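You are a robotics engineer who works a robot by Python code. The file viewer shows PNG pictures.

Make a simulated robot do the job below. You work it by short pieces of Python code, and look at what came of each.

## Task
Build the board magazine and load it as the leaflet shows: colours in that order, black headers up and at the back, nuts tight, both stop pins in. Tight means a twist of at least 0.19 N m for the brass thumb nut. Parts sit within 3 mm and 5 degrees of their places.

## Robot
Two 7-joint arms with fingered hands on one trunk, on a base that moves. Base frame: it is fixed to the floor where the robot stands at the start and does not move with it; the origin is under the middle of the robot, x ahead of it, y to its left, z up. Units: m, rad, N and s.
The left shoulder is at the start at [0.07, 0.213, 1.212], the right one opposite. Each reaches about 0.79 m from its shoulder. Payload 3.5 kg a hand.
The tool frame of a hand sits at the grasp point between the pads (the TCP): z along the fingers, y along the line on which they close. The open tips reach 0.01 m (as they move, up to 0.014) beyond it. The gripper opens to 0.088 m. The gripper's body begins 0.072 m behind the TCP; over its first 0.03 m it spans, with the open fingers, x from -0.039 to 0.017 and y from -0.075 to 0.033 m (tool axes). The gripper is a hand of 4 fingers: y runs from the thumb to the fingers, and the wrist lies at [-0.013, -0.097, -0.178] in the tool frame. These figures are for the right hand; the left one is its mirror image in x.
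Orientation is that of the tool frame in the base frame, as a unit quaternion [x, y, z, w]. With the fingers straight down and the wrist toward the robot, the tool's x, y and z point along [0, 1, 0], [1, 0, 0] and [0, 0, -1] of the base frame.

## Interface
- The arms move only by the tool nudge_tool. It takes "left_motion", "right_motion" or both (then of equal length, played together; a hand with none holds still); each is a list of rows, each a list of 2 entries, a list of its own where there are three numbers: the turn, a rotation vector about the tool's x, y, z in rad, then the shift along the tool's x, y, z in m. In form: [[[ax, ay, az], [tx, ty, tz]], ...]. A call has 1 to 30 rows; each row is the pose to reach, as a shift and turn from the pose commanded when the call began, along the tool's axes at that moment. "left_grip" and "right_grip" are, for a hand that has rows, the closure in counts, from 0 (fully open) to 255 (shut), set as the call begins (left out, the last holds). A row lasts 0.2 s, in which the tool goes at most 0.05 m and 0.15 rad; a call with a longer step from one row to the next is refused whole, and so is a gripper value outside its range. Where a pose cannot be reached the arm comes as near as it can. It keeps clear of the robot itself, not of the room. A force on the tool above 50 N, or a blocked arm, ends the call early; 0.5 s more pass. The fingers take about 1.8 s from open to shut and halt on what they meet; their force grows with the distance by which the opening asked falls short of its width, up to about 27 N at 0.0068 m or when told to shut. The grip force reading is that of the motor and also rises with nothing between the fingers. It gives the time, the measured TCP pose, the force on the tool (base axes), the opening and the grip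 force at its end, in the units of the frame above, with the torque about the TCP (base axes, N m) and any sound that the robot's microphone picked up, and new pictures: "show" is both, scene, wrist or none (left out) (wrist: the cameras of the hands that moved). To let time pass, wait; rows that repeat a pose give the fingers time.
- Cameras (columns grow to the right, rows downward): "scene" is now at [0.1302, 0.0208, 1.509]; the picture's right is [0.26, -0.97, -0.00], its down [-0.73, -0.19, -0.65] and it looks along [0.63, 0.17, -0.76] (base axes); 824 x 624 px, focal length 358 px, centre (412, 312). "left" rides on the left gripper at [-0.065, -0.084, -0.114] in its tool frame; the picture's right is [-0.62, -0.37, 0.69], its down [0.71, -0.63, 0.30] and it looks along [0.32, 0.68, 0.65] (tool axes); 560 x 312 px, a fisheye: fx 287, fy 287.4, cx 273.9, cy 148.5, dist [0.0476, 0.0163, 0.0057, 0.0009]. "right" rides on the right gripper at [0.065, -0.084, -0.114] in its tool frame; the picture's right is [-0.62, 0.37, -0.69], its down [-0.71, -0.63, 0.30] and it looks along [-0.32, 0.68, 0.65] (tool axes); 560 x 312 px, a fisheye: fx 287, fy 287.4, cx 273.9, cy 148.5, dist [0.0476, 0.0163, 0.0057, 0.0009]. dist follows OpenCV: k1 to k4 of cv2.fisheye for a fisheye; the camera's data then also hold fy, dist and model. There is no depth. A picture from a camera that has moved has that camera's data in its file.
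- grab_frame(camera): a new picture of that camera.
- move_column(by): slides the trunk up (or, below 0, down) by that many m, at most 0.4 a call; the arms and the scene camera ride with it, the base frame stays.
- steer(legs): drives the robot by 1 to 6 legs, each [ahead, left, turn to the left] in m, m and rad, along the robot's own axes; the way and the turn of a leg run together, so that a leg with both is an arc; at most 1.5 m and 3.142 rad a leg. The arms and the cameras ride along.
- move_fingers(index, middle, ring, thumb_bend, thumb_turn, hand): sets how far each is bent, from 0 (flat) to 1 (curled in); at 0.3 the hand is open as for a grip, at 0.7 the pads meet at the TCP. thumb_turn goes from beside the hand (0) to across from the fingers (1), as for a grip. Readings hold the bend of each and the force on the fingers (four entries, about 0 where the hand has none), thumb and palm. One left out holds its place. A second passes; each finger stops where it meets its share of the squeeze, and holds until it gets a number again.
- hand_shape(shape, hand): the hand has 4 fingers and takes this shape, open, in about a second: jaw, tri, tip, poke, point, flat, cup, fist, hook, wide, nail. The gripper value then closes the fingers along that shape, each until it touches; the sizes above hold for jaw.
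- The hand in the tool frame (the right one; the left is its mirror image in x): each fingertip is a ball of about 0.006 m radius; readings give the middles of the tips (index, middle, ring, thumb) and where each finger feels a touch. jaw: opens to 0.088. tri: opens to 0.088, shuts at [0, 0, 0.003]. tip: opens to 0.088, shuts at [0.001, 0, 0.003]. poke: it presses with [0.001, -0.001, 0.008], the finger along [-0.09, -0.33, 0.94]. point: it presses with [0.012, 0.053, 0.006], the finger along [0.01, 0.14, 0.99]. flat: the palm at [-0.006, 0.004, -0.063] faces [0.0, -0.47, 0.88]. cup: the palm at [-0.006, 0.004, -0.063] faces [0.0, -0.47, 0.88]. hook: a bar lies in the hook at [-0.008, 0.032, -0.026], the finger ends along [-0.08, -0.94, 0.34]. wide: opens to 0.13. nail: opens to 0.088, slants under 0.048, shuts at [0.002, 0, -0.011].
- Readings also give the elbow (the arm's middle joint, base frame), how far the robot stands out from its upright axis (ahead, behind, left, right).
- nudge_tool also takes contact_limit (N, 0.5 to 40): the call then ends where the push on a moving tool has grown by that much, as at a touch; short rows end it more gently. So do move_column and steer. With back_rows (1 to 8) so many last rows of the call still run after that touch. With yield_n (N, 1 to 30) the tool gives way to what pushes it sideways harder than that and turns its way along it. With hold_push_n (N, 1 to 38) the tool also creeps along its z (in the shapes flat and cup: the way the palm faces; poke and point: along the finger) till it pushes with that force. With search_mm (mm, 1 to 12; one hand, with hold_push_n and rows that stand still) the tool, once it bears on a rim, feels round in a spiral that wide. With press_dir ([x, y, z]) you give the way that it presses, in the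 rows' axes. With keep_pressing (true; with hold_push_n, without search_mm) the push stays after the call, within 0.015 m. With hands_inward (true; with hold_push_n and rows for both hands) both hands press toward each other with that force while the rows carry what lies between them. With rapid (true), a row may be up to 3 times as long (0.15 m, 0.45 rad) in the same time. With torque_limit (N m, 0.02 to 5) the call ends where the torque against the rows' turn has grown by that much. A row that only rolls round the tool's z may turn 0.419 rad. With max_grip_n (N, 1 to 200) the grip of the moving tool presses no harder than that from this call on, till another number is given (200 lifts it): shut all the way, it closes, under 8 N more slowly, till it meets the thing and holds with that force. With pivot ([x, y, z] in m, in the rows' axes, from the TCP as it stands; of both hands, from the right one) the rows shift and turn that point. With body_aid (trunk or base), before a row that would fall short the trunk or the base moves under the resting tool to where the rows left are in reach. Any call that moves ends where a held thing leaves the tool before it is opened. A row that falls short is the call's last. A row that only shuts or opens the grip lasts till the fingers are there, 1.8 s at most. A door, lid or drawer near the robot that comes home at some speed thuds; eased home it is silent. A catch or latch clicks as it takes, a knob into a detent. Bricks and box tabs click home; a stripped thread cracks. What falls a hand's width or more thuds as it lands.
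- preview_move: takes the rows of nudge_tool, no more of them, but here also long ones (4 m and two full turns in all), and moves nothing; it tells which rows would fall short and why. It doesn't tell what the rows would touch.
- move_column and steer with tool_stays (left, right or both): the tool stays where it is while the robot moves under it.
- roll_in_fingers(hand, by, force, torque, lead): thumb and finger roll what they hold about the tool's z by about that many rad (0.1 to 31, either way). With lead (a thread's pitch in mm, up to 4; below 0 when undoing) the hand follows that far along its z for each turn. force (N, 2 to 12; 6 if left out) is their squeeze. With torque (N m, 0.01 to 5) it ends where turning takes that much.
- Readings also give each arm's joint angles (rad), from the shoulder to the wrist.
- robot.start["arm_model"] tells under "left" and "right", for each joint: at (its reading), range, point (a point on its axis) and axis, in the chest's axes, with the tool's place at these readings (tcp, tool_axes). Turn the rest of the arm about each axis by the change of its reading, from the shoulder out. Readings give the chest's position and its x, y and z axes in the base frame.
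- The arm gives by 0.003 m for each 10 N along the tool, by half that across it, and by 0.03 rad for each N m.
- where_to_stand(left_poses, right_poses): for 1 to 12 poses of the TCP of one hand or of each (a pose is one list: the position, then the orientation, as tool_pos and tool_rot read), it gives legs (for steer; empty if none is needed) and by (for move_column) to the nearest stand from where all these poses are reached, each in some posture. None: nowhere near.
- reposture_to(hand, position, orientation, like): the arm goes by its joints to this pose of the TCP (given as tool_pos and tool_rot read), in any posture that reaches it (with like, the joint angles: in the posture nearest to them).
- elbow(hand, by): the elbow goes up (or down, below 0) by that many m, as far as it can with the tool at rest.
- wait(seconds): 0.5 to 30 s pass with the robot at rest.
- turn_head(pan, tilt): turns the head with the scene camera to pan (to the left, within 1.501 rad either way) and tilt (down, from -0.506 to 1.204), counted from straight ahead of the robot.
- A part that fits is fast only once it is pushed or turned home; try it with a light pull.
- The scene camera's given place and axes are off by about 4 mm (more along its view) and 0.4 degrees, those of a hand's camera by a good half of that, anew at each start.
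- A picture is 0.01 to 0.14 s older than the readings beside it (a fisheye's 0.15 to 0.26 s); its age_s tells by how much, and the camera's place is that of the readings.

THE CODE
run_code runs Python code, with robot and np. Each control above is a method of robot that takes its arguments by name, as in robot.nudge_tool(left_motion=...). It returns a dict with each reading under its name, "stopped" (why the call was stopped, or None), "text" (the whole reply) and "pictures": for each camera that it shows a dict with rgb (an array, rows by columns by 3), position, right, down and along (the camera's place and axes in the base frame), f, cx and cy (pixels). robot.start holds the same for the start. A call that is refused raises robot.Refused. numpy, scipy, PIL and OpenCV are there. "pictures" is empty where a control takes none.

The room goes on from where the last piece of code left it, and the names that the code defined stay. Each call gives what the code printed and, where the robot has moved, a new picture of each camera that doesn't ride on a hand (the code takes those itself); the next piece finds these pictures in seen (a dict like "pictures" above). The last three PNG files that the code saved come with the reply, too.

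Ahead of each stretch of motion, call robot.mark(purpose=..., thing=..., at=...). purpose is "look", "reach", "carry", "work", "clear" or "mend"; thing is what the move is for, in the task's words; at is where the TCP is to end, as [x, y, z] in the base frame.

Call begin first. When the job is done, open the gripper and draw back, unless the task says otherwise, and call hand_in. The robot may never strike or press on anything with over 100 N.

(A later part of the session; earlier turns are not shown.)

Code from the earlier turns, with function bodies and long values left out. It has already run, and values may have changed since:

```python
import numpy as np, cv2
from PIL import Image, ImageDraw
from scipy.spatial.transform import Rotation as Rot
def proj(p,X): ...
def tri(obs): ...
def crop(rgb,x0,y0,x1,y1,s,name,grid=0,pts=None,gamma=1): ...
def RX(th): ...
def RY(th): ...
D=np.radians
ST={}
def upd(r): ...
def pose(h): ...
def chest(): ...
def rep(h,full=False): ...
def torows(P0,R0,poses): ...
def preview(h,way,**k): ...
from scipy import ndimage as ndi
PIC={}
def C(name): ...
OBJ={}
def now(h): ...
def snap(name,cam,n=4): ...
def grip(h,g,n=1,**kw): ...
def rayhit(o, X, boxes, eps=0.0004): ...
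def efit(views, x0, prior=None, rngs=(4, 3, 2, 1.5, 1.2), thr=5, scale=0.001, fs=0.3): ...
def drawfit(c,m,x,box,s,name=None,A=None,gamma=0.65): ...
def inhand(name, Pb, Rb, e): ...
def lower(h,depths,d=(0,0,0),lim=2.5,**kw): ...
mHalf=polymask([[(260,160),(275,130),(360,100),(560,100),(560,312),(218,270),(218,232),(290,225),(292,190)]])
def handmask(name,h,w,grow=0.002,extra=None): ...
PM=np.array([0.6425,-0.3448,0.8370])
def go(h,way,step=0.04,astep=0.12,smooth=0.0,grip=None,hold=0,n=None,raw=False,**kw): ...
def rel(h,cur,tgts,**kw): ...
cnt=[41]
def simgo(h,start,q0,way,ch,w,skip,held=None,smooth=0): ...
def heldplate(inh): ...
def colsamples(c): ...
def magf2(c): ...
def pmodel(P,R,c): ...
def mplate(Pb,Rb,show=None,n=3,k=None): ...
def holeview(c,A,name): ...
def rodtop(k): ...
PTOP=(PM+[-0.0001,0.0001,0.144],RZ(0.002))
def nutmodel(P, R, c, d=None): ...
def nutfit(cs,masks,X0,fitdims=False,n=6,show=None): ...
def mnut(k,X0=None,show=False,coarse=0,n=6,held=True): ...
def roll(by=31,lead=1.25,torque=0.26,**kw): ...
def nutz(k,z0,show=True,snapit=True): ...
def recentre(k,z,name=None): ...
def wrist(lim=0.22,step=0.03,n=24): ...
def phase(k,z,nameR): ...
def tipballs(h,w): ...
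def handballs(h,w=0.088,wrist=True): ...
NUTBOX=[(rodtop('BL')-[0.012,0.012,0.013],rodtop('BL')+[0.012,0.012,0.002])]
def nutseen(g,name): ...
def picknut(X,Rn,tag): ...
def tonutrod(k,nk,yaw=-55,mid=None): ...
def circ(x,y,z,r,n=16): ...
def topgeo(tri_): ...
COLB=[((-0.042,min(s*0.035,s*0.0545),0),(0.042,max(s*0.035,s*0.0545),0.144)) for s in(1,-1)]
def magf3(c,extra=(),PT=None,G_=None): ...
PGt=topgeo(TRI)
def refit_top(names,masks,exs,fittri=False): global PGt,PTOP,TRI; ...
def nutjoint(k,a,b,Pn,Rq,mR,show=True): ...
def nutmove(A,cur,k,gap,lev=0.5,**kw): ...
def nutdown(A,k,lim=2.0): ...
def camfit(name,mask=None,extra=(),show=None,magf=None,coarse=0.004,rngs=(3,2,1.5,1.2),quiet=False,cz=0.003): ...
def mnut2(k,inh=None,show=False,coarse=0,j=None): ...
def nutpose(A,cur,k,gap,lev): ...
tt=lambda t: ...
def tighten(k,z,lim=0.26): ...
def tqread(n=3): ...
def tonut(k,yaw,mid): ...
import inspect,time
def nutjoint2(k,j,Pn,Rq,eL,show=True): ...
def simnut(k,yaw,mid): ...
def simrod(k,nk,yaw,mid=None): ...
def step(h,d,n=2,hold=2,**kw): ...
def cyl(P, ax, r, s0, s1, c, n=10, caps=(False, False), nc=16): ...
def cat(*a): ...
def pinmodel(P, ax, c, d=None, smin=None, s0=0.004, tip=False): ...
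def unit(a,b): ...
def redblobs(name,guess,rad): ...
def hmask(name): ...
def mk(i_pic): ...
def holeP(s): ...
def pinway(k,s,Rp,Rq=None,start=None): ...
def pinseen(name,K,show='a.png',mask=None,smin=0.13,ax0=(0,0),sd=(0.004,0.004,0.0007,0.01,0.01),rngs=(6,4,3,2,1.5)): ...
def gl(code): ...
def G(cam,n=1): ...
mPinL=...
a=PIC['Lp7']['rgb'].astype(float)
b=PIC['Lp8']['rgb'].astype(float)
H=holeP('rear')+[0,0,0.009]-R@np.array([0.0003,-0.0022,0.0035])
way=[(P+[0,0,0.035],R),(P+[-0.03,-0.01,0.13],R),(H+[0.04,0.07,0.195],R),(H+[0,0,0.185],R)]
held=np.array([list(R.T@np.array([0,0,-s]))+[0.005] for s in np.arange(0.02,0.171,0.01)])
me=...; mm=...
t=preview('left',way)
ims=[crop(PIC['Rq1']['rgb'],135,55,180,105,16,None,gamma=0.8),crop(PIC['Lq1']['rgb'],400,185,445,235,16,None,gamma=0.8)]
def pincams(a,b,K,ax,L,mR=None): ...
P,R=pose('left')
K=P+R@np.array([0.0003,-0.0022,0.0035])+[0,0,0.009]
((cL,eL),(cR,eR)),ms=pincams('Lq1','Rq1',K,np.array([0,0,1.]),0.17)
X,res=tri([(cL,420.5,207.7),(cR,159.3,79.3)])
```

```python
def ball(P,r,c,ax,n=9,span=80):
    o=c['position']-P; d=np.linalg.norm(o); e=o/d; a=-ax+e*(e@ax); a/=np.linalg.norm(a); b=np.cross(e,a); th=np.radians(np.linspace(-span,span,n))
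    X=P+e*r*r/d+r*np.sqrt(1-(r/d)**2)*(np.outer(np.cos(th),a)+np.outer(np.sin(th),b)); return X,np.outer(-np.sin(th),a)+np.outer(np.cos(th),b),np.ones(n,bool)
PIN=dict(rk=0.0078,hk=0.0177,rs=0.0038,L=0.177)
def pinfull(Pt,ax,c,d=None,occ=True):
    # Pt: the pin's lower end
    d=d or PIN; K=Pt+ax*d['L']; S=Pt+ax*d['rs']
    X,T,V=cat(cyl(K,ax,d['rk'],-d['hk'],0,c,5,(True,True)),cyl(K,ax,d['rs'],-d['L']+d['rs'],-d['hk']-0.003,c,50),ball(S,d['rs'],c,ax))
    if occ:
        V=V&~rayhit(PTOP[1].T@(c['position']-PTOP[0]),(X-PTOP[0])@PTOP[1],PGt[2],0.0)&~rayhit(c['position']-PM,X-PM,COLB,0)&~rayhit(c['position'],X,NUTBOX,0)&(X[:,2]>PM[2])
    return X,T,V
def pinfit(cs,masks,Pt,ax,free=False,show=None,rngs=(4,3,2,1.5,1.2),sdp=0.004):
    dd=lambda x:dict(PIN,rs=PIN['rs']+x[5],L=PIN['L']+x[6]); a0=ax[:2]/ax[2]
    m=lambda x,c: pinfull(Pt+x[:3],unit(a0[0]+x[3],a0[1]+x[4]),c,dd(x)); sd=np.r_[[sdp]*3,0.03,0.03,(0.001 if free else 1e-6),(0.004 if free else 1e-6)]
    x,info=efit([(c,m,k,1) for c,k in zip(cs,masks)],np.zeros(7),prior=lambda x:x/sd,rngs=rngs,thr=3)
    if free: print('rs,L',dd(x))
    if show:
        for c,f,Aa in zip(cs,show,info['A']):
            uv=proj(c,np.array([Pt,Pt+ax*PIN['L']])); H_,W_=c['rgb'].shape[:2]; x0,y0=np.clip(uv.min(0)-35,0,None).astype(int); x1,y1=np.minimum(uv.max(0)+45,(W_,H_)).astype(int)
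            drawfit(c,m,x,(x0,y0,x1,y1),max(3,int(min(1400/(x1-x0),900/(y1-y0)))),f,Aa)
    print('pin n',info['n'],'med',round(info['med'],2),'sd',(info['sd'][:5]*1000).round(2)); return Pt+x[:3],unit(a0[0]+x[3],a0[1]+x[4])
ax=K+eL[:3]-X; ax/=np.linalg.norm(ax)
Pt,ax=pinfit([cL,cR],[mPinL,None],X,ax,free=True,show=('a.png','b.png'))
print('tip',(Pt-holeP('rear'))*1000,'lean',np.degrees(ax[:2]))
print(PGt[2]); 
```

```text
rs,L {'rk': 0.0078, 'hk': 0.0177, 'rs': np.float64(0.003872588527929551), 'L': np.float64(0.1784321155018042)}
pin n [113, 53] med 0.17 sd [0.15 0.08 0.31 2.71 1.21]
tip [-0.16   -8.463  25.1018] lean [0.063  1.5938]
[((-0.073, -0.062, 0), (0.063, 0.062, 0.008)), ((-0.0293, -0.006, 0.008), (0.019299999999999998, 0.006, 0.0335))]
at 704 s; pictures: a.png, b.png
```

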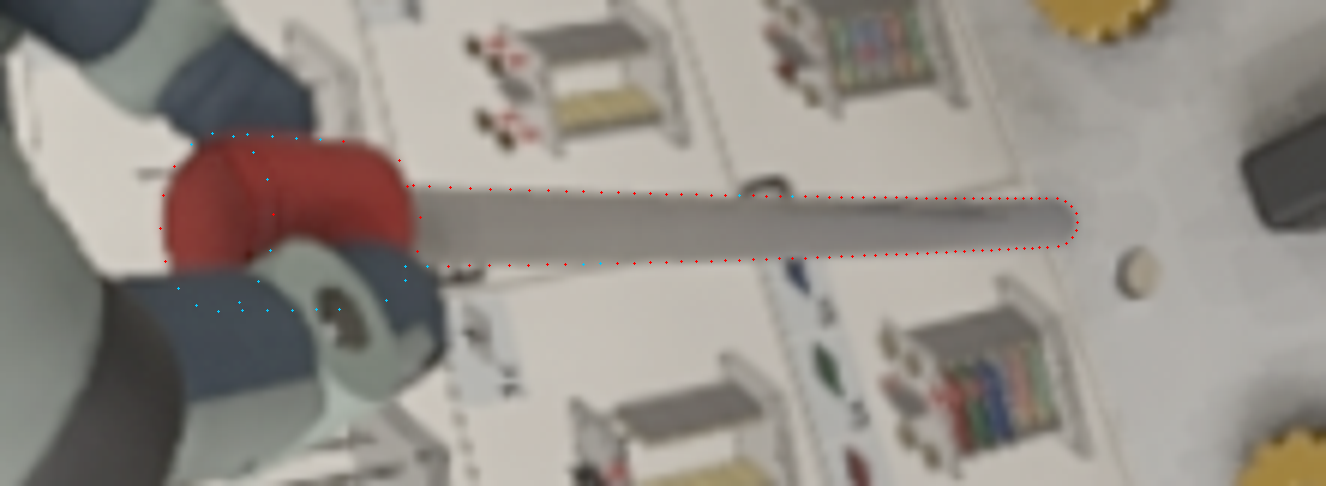

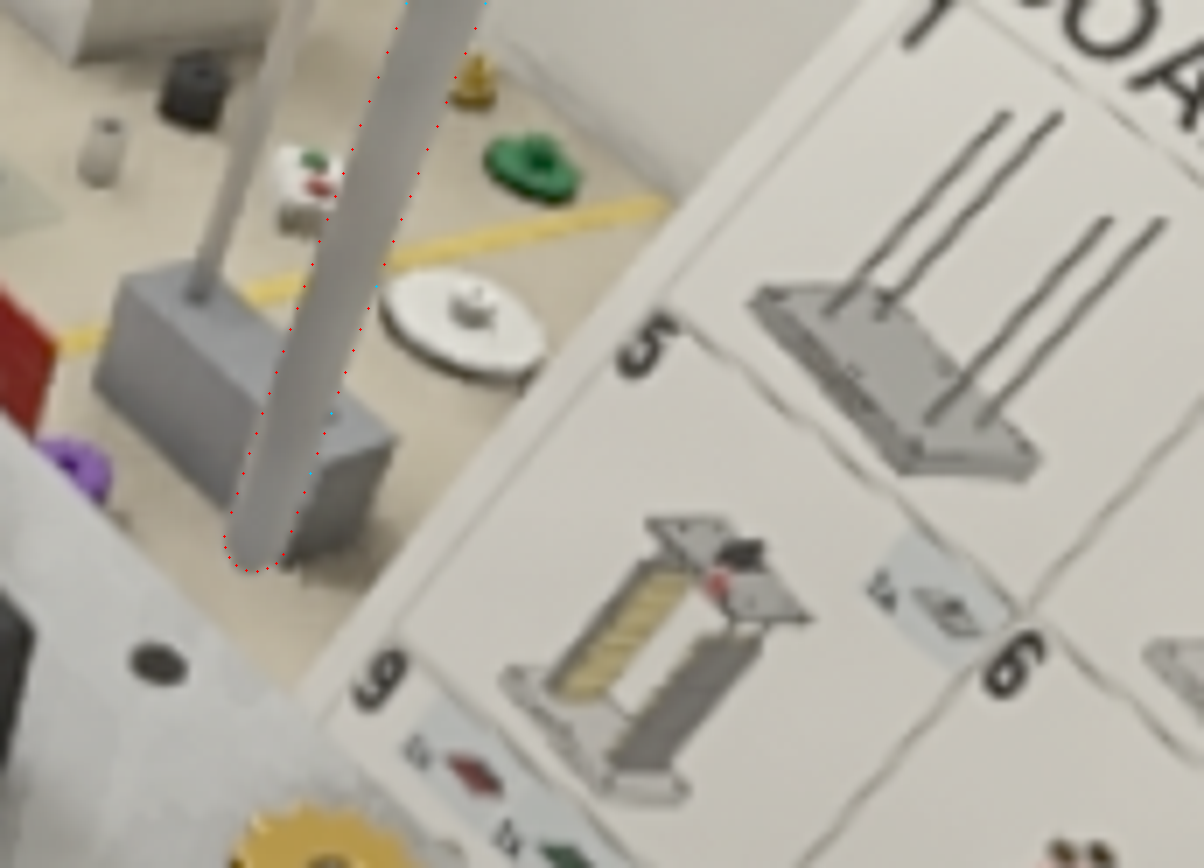

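```python
PIN.update(rs=0.00385,L=0.1784)
def pinmove(Pt,ax,s,gap,lev=1.0,name=None,e=None,d=(0,0,0),**kw):
    inh,cur=inhand(name,Pt,np.eye(3),e); dR=Rot.from_rotvec(np.cross(ax,[0,0,1.])*lev).as_matrix()
    tgt=(holeP(s)+[0,0,gap]+np.array(d)+dR@(cur[0]-Pt),dR@cur[1]); print('hand shift',(tgt[0]-cur[0])*1000)
    r=rel('left',cur,[tgt],step=0.006,astep=0.02,raw=True,hold=3,**kw); rep('left'); return holeP(s)+[0,0,gap]+np.array(d),dR@ax
def mpin(s,Pt,ax,show=None,snapit=True,mR=None):
    if snapit: cnt[0]+=1; now('left'); now('right'); snap('L%d'%cnt[0],'left',6); snap('R%d'%cnt[0],'right',6)
    a,b='L%d'%cnt[0],'R%d'%cnt[0]; K=Pt+ax*PIN['L']
    mR=(mHalf if mR is None else mR)|handmask(b,'left',0.016,grow=0.003)
    ((cL,eL),(cR,eR)),ms=pincams(a,b,K,ax,PIN['L'],mR)
    Pt,ax=pinfit([cL,cR],[mPinL,mR&0],Pt,ax,show=show,rngs=(6,4,3,2,1.5,1.2)); H=holeP(s)
    print('tip',((Pt-H)*1000).round(2),'lean',np.degrees(ax[:2]).round(2),'at plate',((Pt+ax*(H[2]-0.004-Pt[2])/ax[2]-H)[:2]*1000).round(2),'at base',((Pt+ax*(PM[2]-Pt[2])/ax[2]-H)[:2]*1000).round(2),'knob',((Pt+ax*(PIN['L']-0.009)-H)*1000).round(2))
    return Pt,ax,a,eL
Pt,ax=pinmove(Pt,ax,'rear',0.004,1.0,'Lq1',eL)
Pt,ax,nm,eL=mpin('rear',Pt,ax,show=('a.png','b.png'))
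```

```text
hand shift [ -0.0297   3.6625 -21.1174]
left P [ 0.6924 -0.3457  1.1644] z [ 0.161  0.093 -0.982] y [ 0.344 -0.938 -0.032] F [-0.5  0.4 -0.4] T [-0.04 -0.03  0.01] w 0.0121 gf 5.7
   q [2.464, -0.024, 0.67, 1.609, 0.271, -0.284, -0.691] elbow [ 0.502 -0.046  1.486] chest [ 0.1913 -0.138   1.27  ] stopped None t 705.5
L109 n [205] med 0.12 [ 1.1  0.4  1.1 -1.2  3.9 -0.6]
R109 n [362] med 0.138 [-0.1  1.   0.5 -0.4 -0.7  1.7]
pin n [61, 33] med 0.23 sd [0.22 0.14 0.27 1.93 1.64]
tip [ 0.99 -0.68  4.18] lean [0.92 0.72] at plate [ 0.86 -0.78] at base [-1.5  -2.65] knob [  3.7    1.46 173.55]
at 706 s; pictures: scene, a.png, b.png
```

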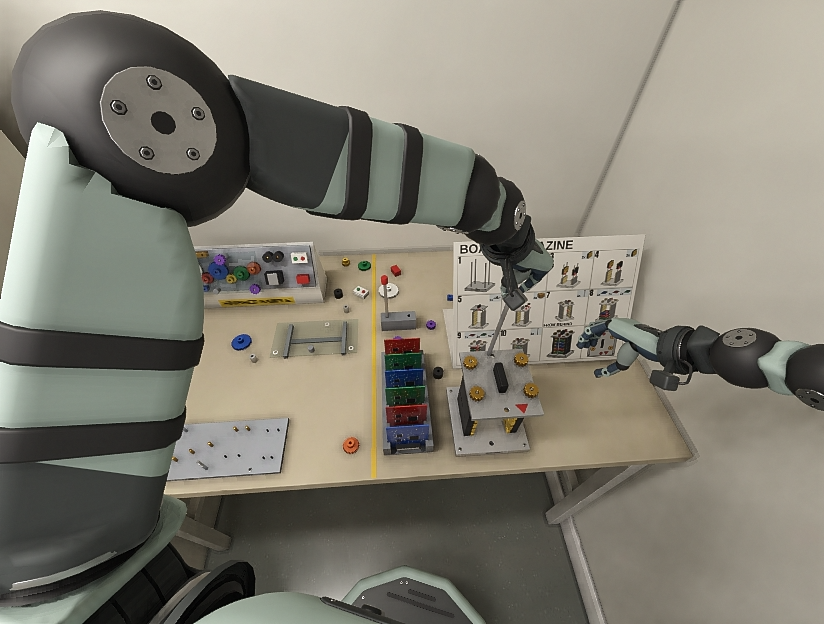

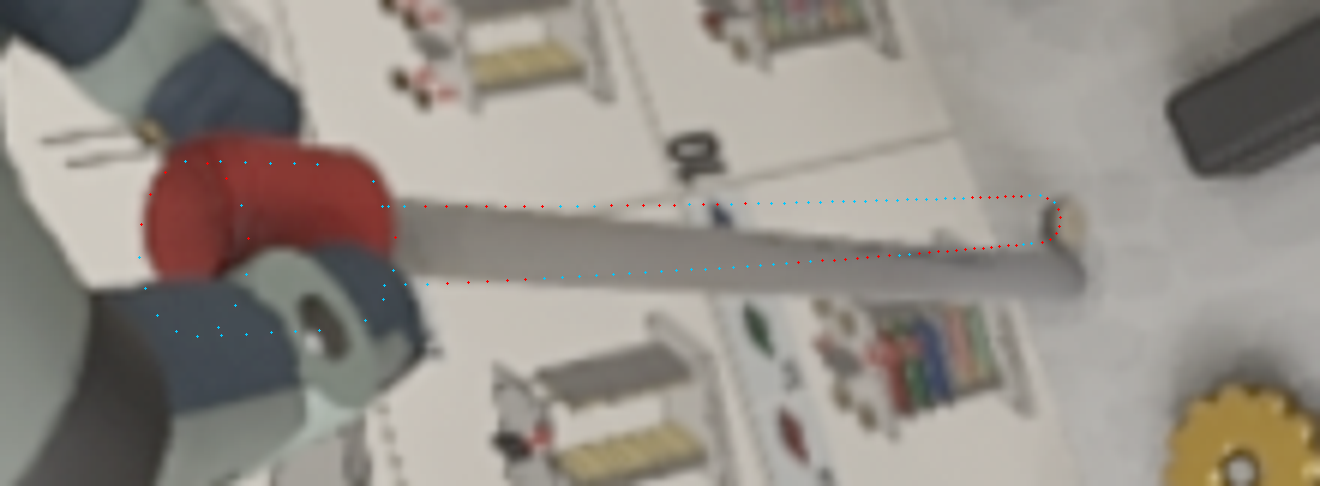

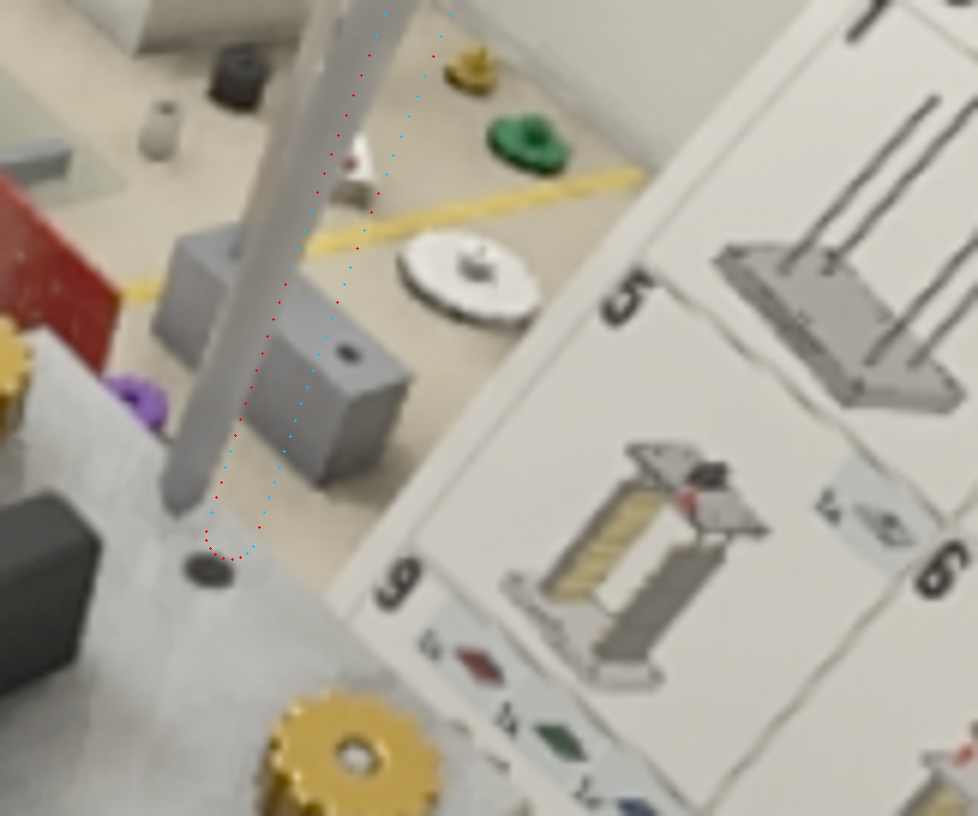

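```python
def gimg(p):
    g=np.stack([ndi.gaussian_gradient_magnitude(p['rgb'][...,k].astype(float),1.0) for k in range(3)],-1).max(2); g=np.sqrt(np.clip(g,0,20)); return g-ndi.uniform_filter(g,9)
def pinsearch(cs,masks,K,ax,rng=0.02,st=0.001):
    gs=[gimg(c) for c in cs]; L=PIN['L']; best_=[]
    for g,mk_ in zip(gs,masks):
        if mk_ is not None: g[mk_>0]=0
    base_=[]
    for c in cs:
        X,T,V=pinfull(K-ax*L,ax,c); X=X[V]; s=((K-X)@ax)/L; k=s>0.15; base_.append((X[k],s[k]))
    for du in np.arange(-rng,rng+1e-9,st):
        for dv in np.arange(-rng,rng+1e-9,st):
            sc=0
            for c,g,(X,s) in zip(cs,gs,base_):
                uv=proj(c,X+np.outer(s,[du,dv,0])); sc+=ndi.map_coordinates(g,[uv[:,1],uv[:,0]],order=1).sum()
            best_.append((sc,du,dv))
    sc,du,dv=max(best_); Pt=K-ax*L+[du,dv,0]; a=(K-Pt)/np.linalg.norm(K-Pt); return K-a*L,a
KIN=None
def mpin(s,ax=np.array([0,0,1.]),show=None,snapit=True,mR=None,n=3,rng=0.02):
    if snapit: cnt[0]+=1; now('left'); now('right'); snap('L%d'%cnt[0],'left',n); snap('R%d'%cnt[0],'right',n)
    a,b='L%d'%cnt[0],'R%d'%cnt[0]; P,R=PIC[a]['tool']; K=P+R@KIN
    mR=(mHalf if mR is None else mR)|handmask(b,'left',0.016,grow=0.003)
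    ((cL,eL),(cR,eR)),ms=pincams(a,b,K,ax,PIN['L'],mR); P1,R1=inhand(a,K,np.eye(3),eL)[1]; K=P1+R1@KIN
    Pt,ax=pinsearch([cL,cR],[mPinL,mR],K,ax,rng)
    Pt,ax=pinfit([cL,cR],[mPinL,mR],Pt,ax,show=show,rngs=(3,2,1.5,1.2),sdp=0.002); H=holeP(s)
    print('tip',((Pt-H)*1000).round(2),'lean',np.degrees(ax[:2]).round(2),'at plate',((Pt+ax*(H[2]-0.004-Pt[2])/ax[2]-H)[:2]*1000).round(2),'at base',((Pt+ax*(PM[2]-Pt[2])/ax[2]-H)[:2]*1000).round(2),'knob',((Pt+ax*(PIN['L']-0.009)-H)*1000).round(2),'in tool',(R1.T@(Pt+ax*PIN['L']-P1)*1000).round(1))
    return Pt,ax,a,eL
e1=np.array([0.2,-0.2,0.9,-2.8,3.1,1.8])*1e-3; ax1=unit(np.tan(D(0.063)),np.tan(D(1.594))); KIN=inhand('Lq1',holeP('rear')+np.array([-0.16,-8.463,25.1])*1e-3+ax1*PIN['L'],np.eye(3),e1)[0][0]; print(KIN)
t0=time.time(); Pt,ax,nm,eL=mpin('rear',snapit=False); print(time.time()-t0)
Pt,ax,nm,eL=mpin('rear',show=('a.png','b.png'))
```

```text
[ 0.0015 -0.0032 -0.0055]
L109 n [205] med 0.12 [ 1.1  0.4  1.1 -1.2  3.9 -0.6]
R109 n [361] med 0.138 [-0.1  1.   0.5 -0.4 -0.7  1.7]
pin n [114, 62] med 0.18 sd [0.12 0.09 0.2  1.8  1.14]
tip [-0.38 10.38  5.15] lean [ 0.75 -3.49] at plate [-0.5  10.94] at base [-2.43 19.97] knob [  1.83   0.06 174.22] in tool [ 1.8 -1.9 -5.8]
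6.044281721115112
L110 n [205] med 0.117 [ 1.1  0.4  1.1 -1.2  3.8 -0.6]
R110 n [357] med 0.146 [-0.1  1.   0.5 -0.4 -0.6  1.7]
pin n [114, 62] med 0.19 sd [0.12 0.09 0.2  1.78 1.12]
tip [-0.38 10.38  5.15] lean [ 0.75 -3.49] at plate [-0.5  10.93] at base [-2.44 19.97] knob [  1.84   0.06 174.22] in tool [ 1.9 -1.8 -5.8]
at 706 s; pictures: a.png, b.png
```

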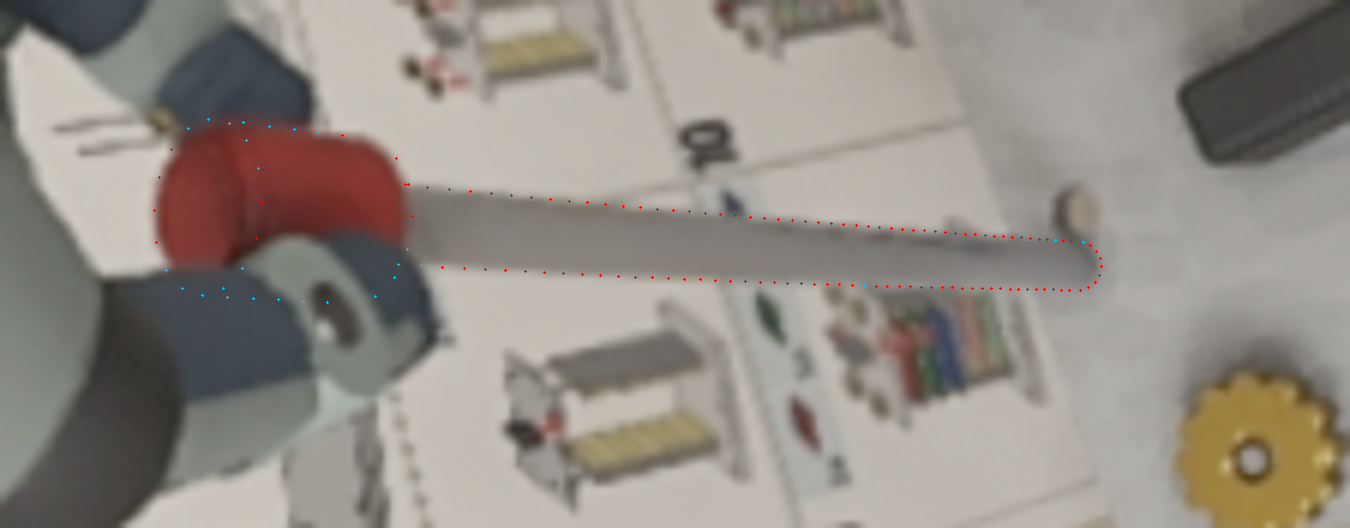

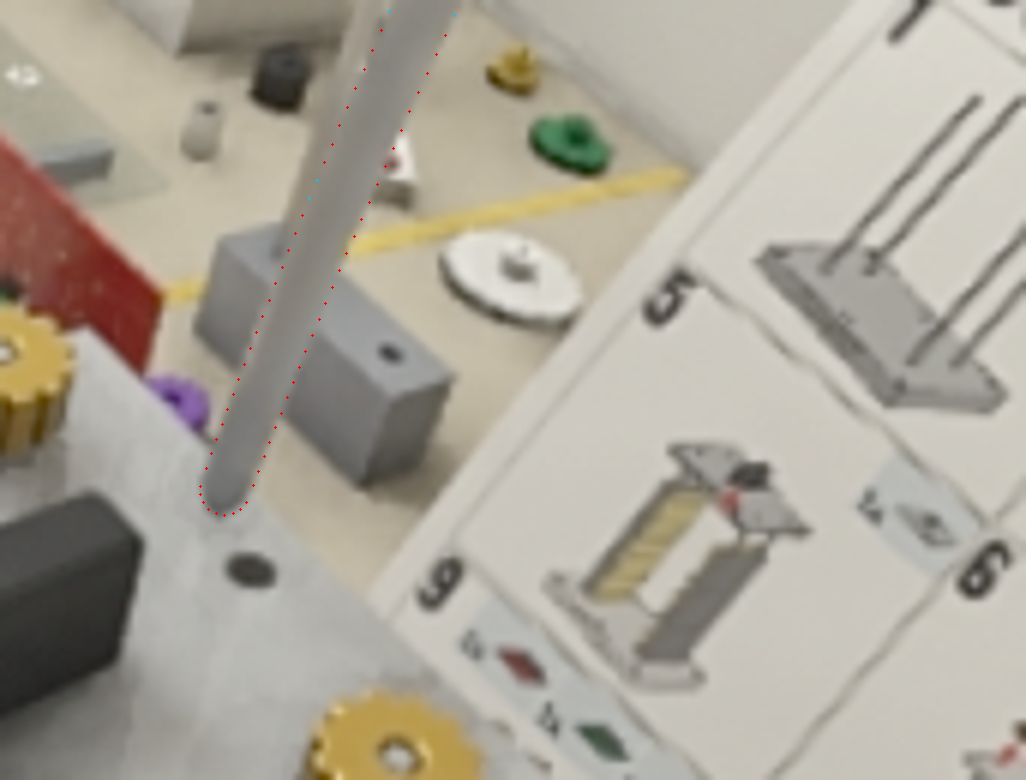

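```python
print(ST['left_fingertips'][0::3],ST.get('left_touch'))
def pinmove(Pt,ax,s,gap,lev=1.0,name=None,e=None,d=(0,0,0),hold=1,step=0.006,**kw):
    inh,cur=inhand(name,Pt,np.eye(3),e); dR=Rot.from_rotvec(np.cross(ax,[0,0,1.])*lev).as_matrix()
    tgt=(holeP(s)+[0,0,gap]+np.array(d)+dR@(cur[0]-Pt),dR@cur[1]); print('hand shift',(tgt[0]-cur[0])*1000)
    r=rel('left',cur,[tgt],step=step,astep=0.02,raw=True,hold=hold,**kw); rep('left'); print(ST['left_fingertips'][0::3],ST.get('left_touch'))
pinmove(Pt,ax,'rear',0.003,0.5,nm,eL)
Pt,ax,nm,eL=mpin('rear',show=('a.png','b.png'))
```

```text
[[-0.0007, 0.0108, 0.0032], [-0.0002, -0.0131, 0.0018]] [[0.0002, 0.0071, 0.0033], None, None, [0.0009, -0.0092, 0.0012]]
hand shift [-0.7506 -5.1312 -1.829 ]
left P [ 0.6908 -0.3513  1.1603] z [ 0.168  0.061 -0.984] y [ 0.342 -0.94  -0.001] F [ 0.2 -0.5 -0.7] T [0.   0.   0.02] w 0.0121 gf 5.8
   q [2.442, -0.009, 0.693, 1.621, 0.278, -0.237, -0.698] elbow [ 0.512 -0.043  1.482] chest [ 0.191  -0.1358  1.272 ] stopped None t 706.5
[[-0.0007, 0.0108, 0.0032], [-0.0002, -0.0131, 0.0018]] [[-0.0003, 0.0071, 0.0029], None, None, [0.0013, -0.0094, 0.0025]]
L111 n [206] med 0.235 [-0.5  0.  -1.4  2.9  0.8 -2.3]
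R111 n [357] med 0.139 [-0.5  0.9  0.7 -0.3 -0.7  1.5]
pin n [103, 68] med 0.14 sd [0.1  0.08 0.2  1.38 0.91]
tip [-2.53 -0.16  2.23] lean [ 0.41 -2.04] at plate [-2.57  0.06] at base [-3.64  5.34] knob [ -1.31  -6.19 171.51] in tool [ 1.5 -2.4 -7.4]
at 707 s; pictures: scene, a.png, b.png
```

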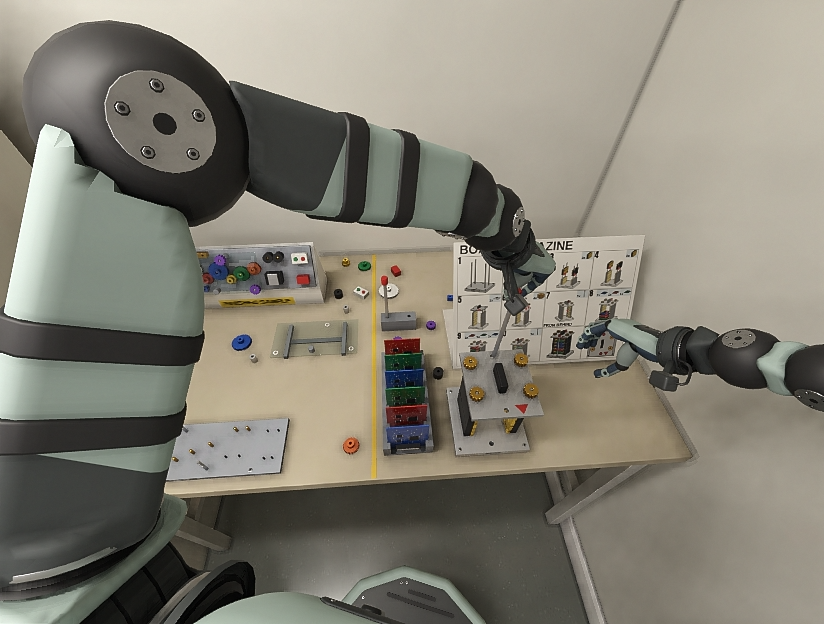

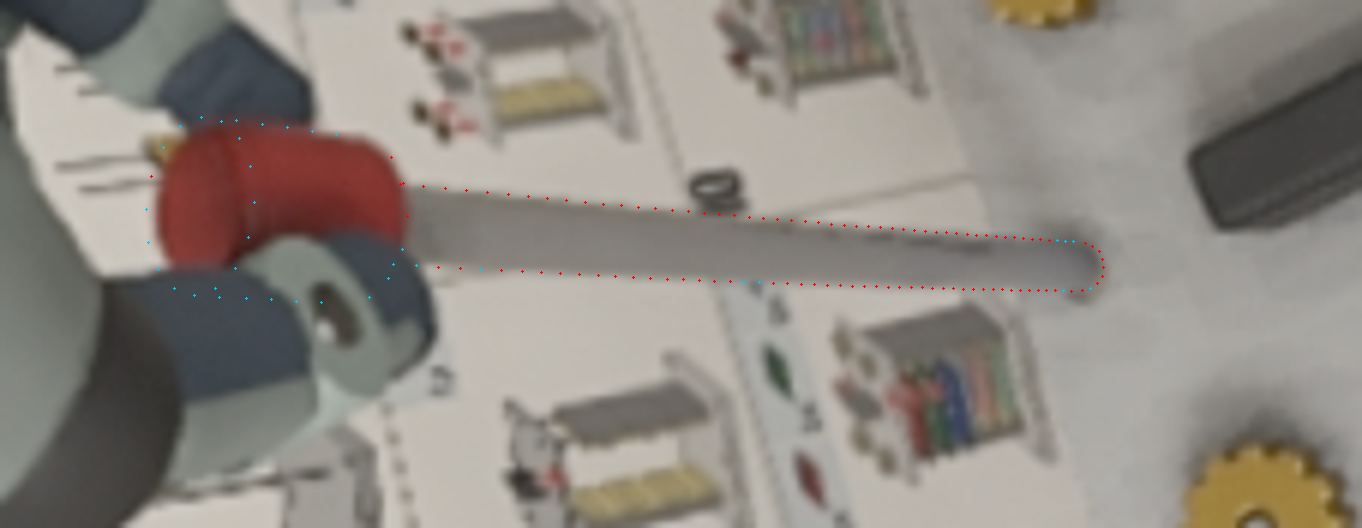

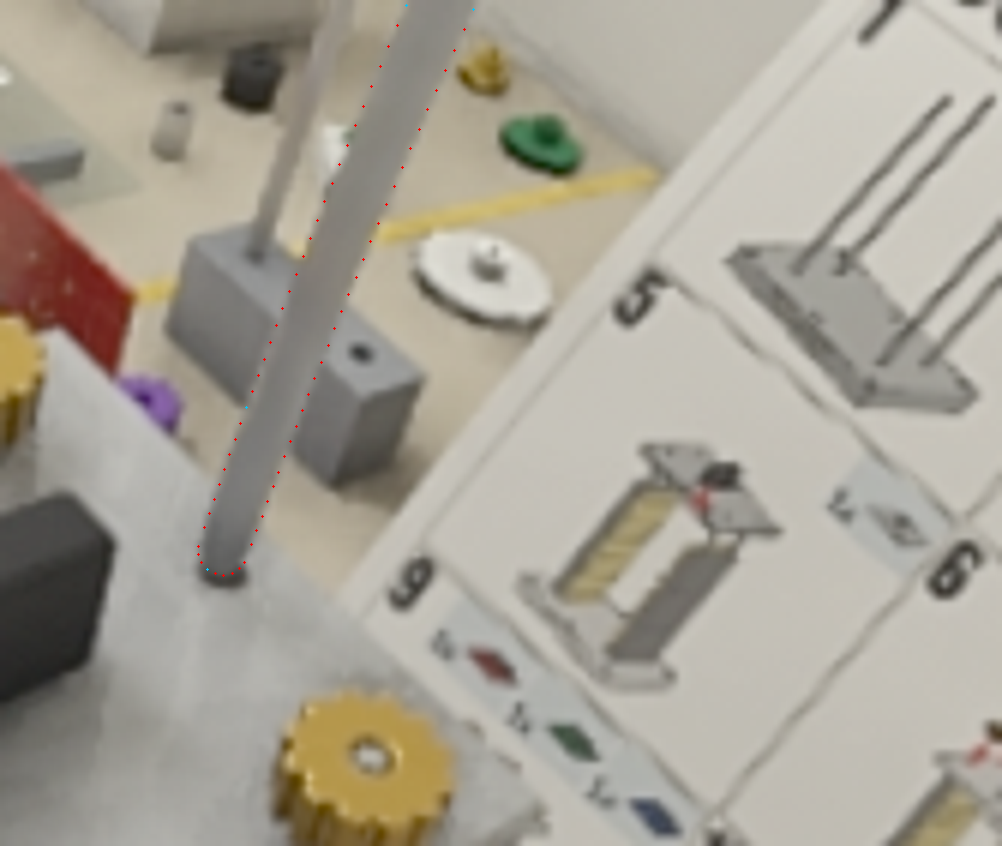

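```python
P,R=pose('left'); ps=[(P+np.array(d)*1e-3,R) for d in [(1.5,0,-0.3),(2.0,0,-1.5),(2.0,0,-3.5),(2.0,0.3,-6),(2.0,1.0,-10),(2.0,2,-15),(2.0,2,-15)]]
upd(robot.nudge_tool(left_motion=torows(P,R,ps),contact_limit=2)); rep('left'); print(ST['left_finger forces'],ST['left_fingertips'][0::3])
Pt,ax,nm,eL=mpin('rear',show=('a.png','b.png'),rng=0.012)
```

```text
left P [ 0.6943 -0.3496  1.1471] z [ 0.168  0.063 -0.984] y [ 0.342 -0.94  -0.002] F [-0.2 -0.5 -0.6] T [ 0.01 -0.04 -0.05] w 0.0121 gf 6.1
   q [2.416, -0.01, 0.677, 1.632, 0.265, -0.202, -0.703] elbow [ 0.516 -0.045  1.476] chest [ 0.1909 -0.136   1.272 ] stopped None t 708.1
[4.8, 0.1, 0.0, 0.1, 4.7, 0.0] [[-0.0007, 0.0108, 0.0032], [-0.0002, -0.0131, 0.0018]]
L112 n [206] med 0.167 [ 2.7 -0.6  1.4 -0.7  5.1 -1.5]
R112 n [353] med 0.145 [-0.   1.1  0.7 -0.5 -0.7  2.1]
pin n [99, 65] med 0.15 sd [0.15 0.09 0.21 1.79 1.01]
tip [ -0.51   0.79 -13.05] lean [ 1.06 -1.5 ] at plate [-0.35  0.55] at base [-3.07  4.42] knob [  2.61  -3.64 156.26] in tool [ 1.7 -2.2 -6.1]
at 708 s; pictures: scene, a.png, b.png
```

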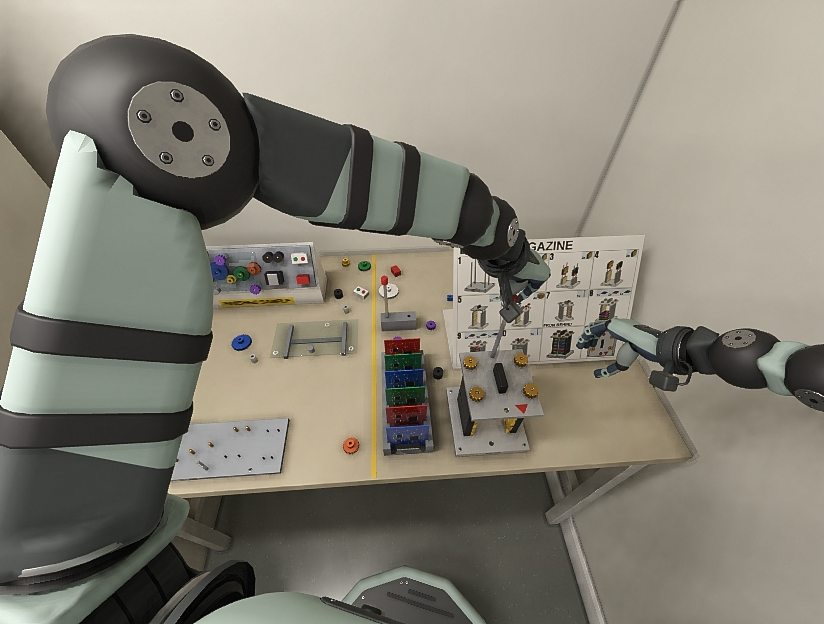

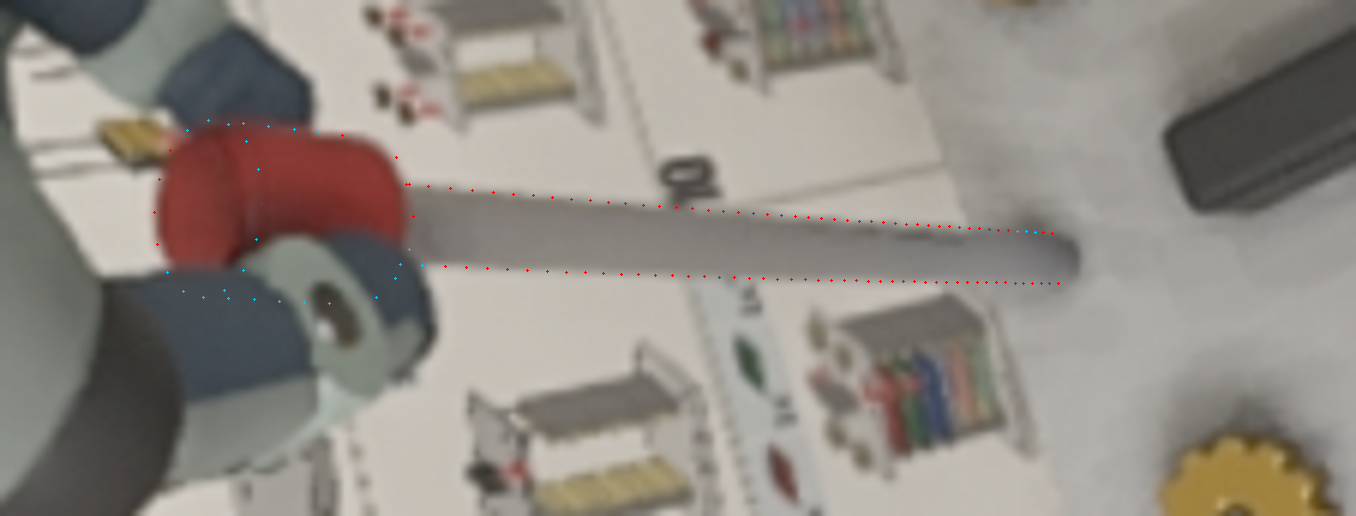

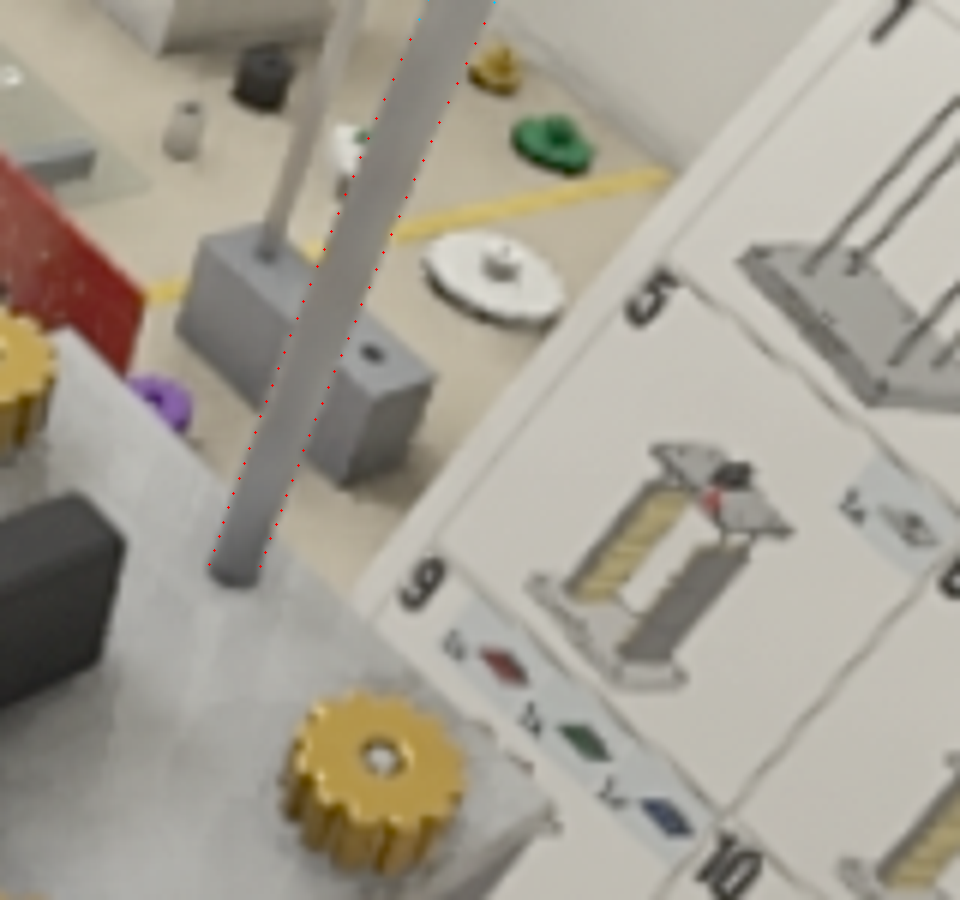

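```python
P,R=pose('left'); R2=RX(D(1.7))@RY(D(-0.4))@R
way=[(P+np.array([-2.4,3.4,-15])*1e-3,R2),(P+np.array([-2.4,3.4,-116])*1e-3,R2)]
t=preview('left',way); assert t.startswith('every row')
go('left',way,step=0.01,astep=0.03,raw=True,hold=2,contact_limit=3); rep('left'); print(ST['left_finger forces'],ST['left_fingertips'][0::3])
Pt,ax,nm,eL=mpin('rear',show=('a.png','b.png'),rng=0.012,n=6)
```

```text
left P [ 0.6913 -0.346   1.0306] z [ 0.177  0.091 -0.98 ] y [ 0.342 -0.939 -0.025] F [ 0.  -0.4 -0.2] T [-0.01 -0.01 -0.01] w 0.0122 gf 5.8
   q [2.185, -0.098, 0.585, 1.632, 0.216, 0.037, -0.733] elbow [ 0.548 -0.079  1.418] chest [ 0.1909 -0.1361  1.272 ] stopped None t 713.4
[5.1, 0.0, 0.0, 0.0, 4.8, 0.1] [[-0.0013, 0.0101, 0.0032], [-0.0026, -0.0142, 0.0023]]
L113 n [184] med 0.106 [ 1.3  0.5 -1.1 -1.5  1.5 -0.2]
R113 n [345] med 0.135 [ 0.2  0.9  0.7 -0.6 -0.   1.9]
pin n [22, 32] med 0.13 sd [1.11 0.74 0.18 7.59 5.01]
tip [  -0.69    0.66 -128.92] lean [-0.   -0.34] at plate [-0.7  -0.08] at base [-0.69  0.8 ] knob [-0.7  -0.34 40.48] in tool [ 1.6 -3.7 -6. ]
at 714 s; pictures: scene, a.png, b.png
```

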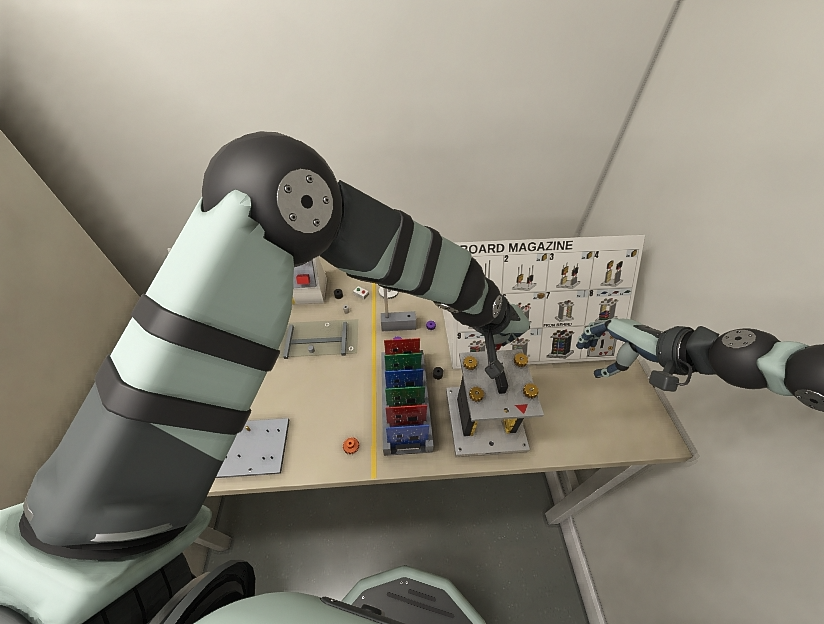

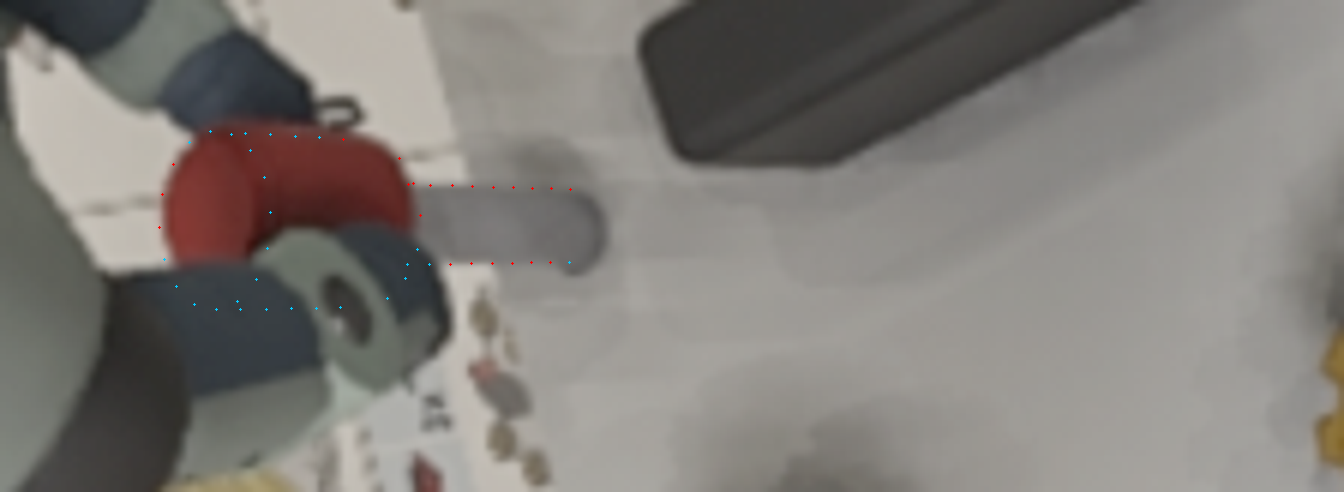

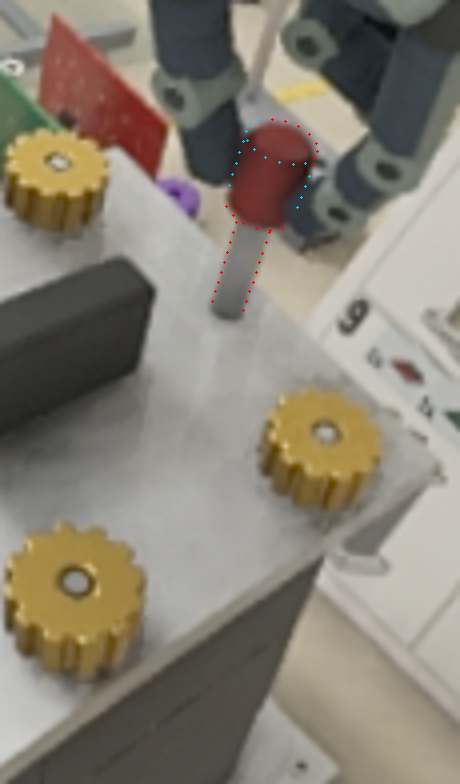

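```python
d=lower('left',[4,9,14,18,21,23,25,27,29,31,32.5,34],d=(0.0003,0,0),lim=2.2); print(ST['left_finger forces'],ST['left_fingertips'][0::3])
cnt[0]+=1; now('left'); now('right'); snap('L%d'%cnt[0],'left',5); snap('R%d'%cnt[0],'right',5)
H=holeP('rear'); ims=[]
for n in('L','R'):
    c=C(n+str(cnt[0])); u,v=proj(c,H+[0,0,0.01]); ims.append(crop(c['rgb'],int(u)-45,int(v)-45,int(u)+45,int(v)+45,8,None,gamma=0.8))
Image.fromarray(np.hstack(ims)).save('a.png')
```

```text
left P [ 0.6933 -0.3444  1.0082] z [ 0.175  0.091 -0.98 ] y [ 0.342 -0.939 -0.026] F [-1.1 -1.8  0.2] T [-0.   -0.03  0.02] w 0.0119 gf 5.6
   q [2.128, -0.106, 0.559, 1.614, 0.195, 0.077, -0.749] elbow [ 0.555 -0.082  1.404] chest [ 0.1909 -0.1363  1.2719] stopped stopped in row 9 (left hand): the force on the tool changed by as much as was asked; the commanded pose now lies on the row's line, as far along as the tool got t 715.8
moved [  2.1264   2.1501 -24.5131]
[6.1, 0.1, 0.1, 0.0, 4.9, 0.0] [[-0.0013, 0.0101, 0.0032], [0.0008, -0.0146, 0.0019]]
at 716 s; pictures: scene, a.png
```

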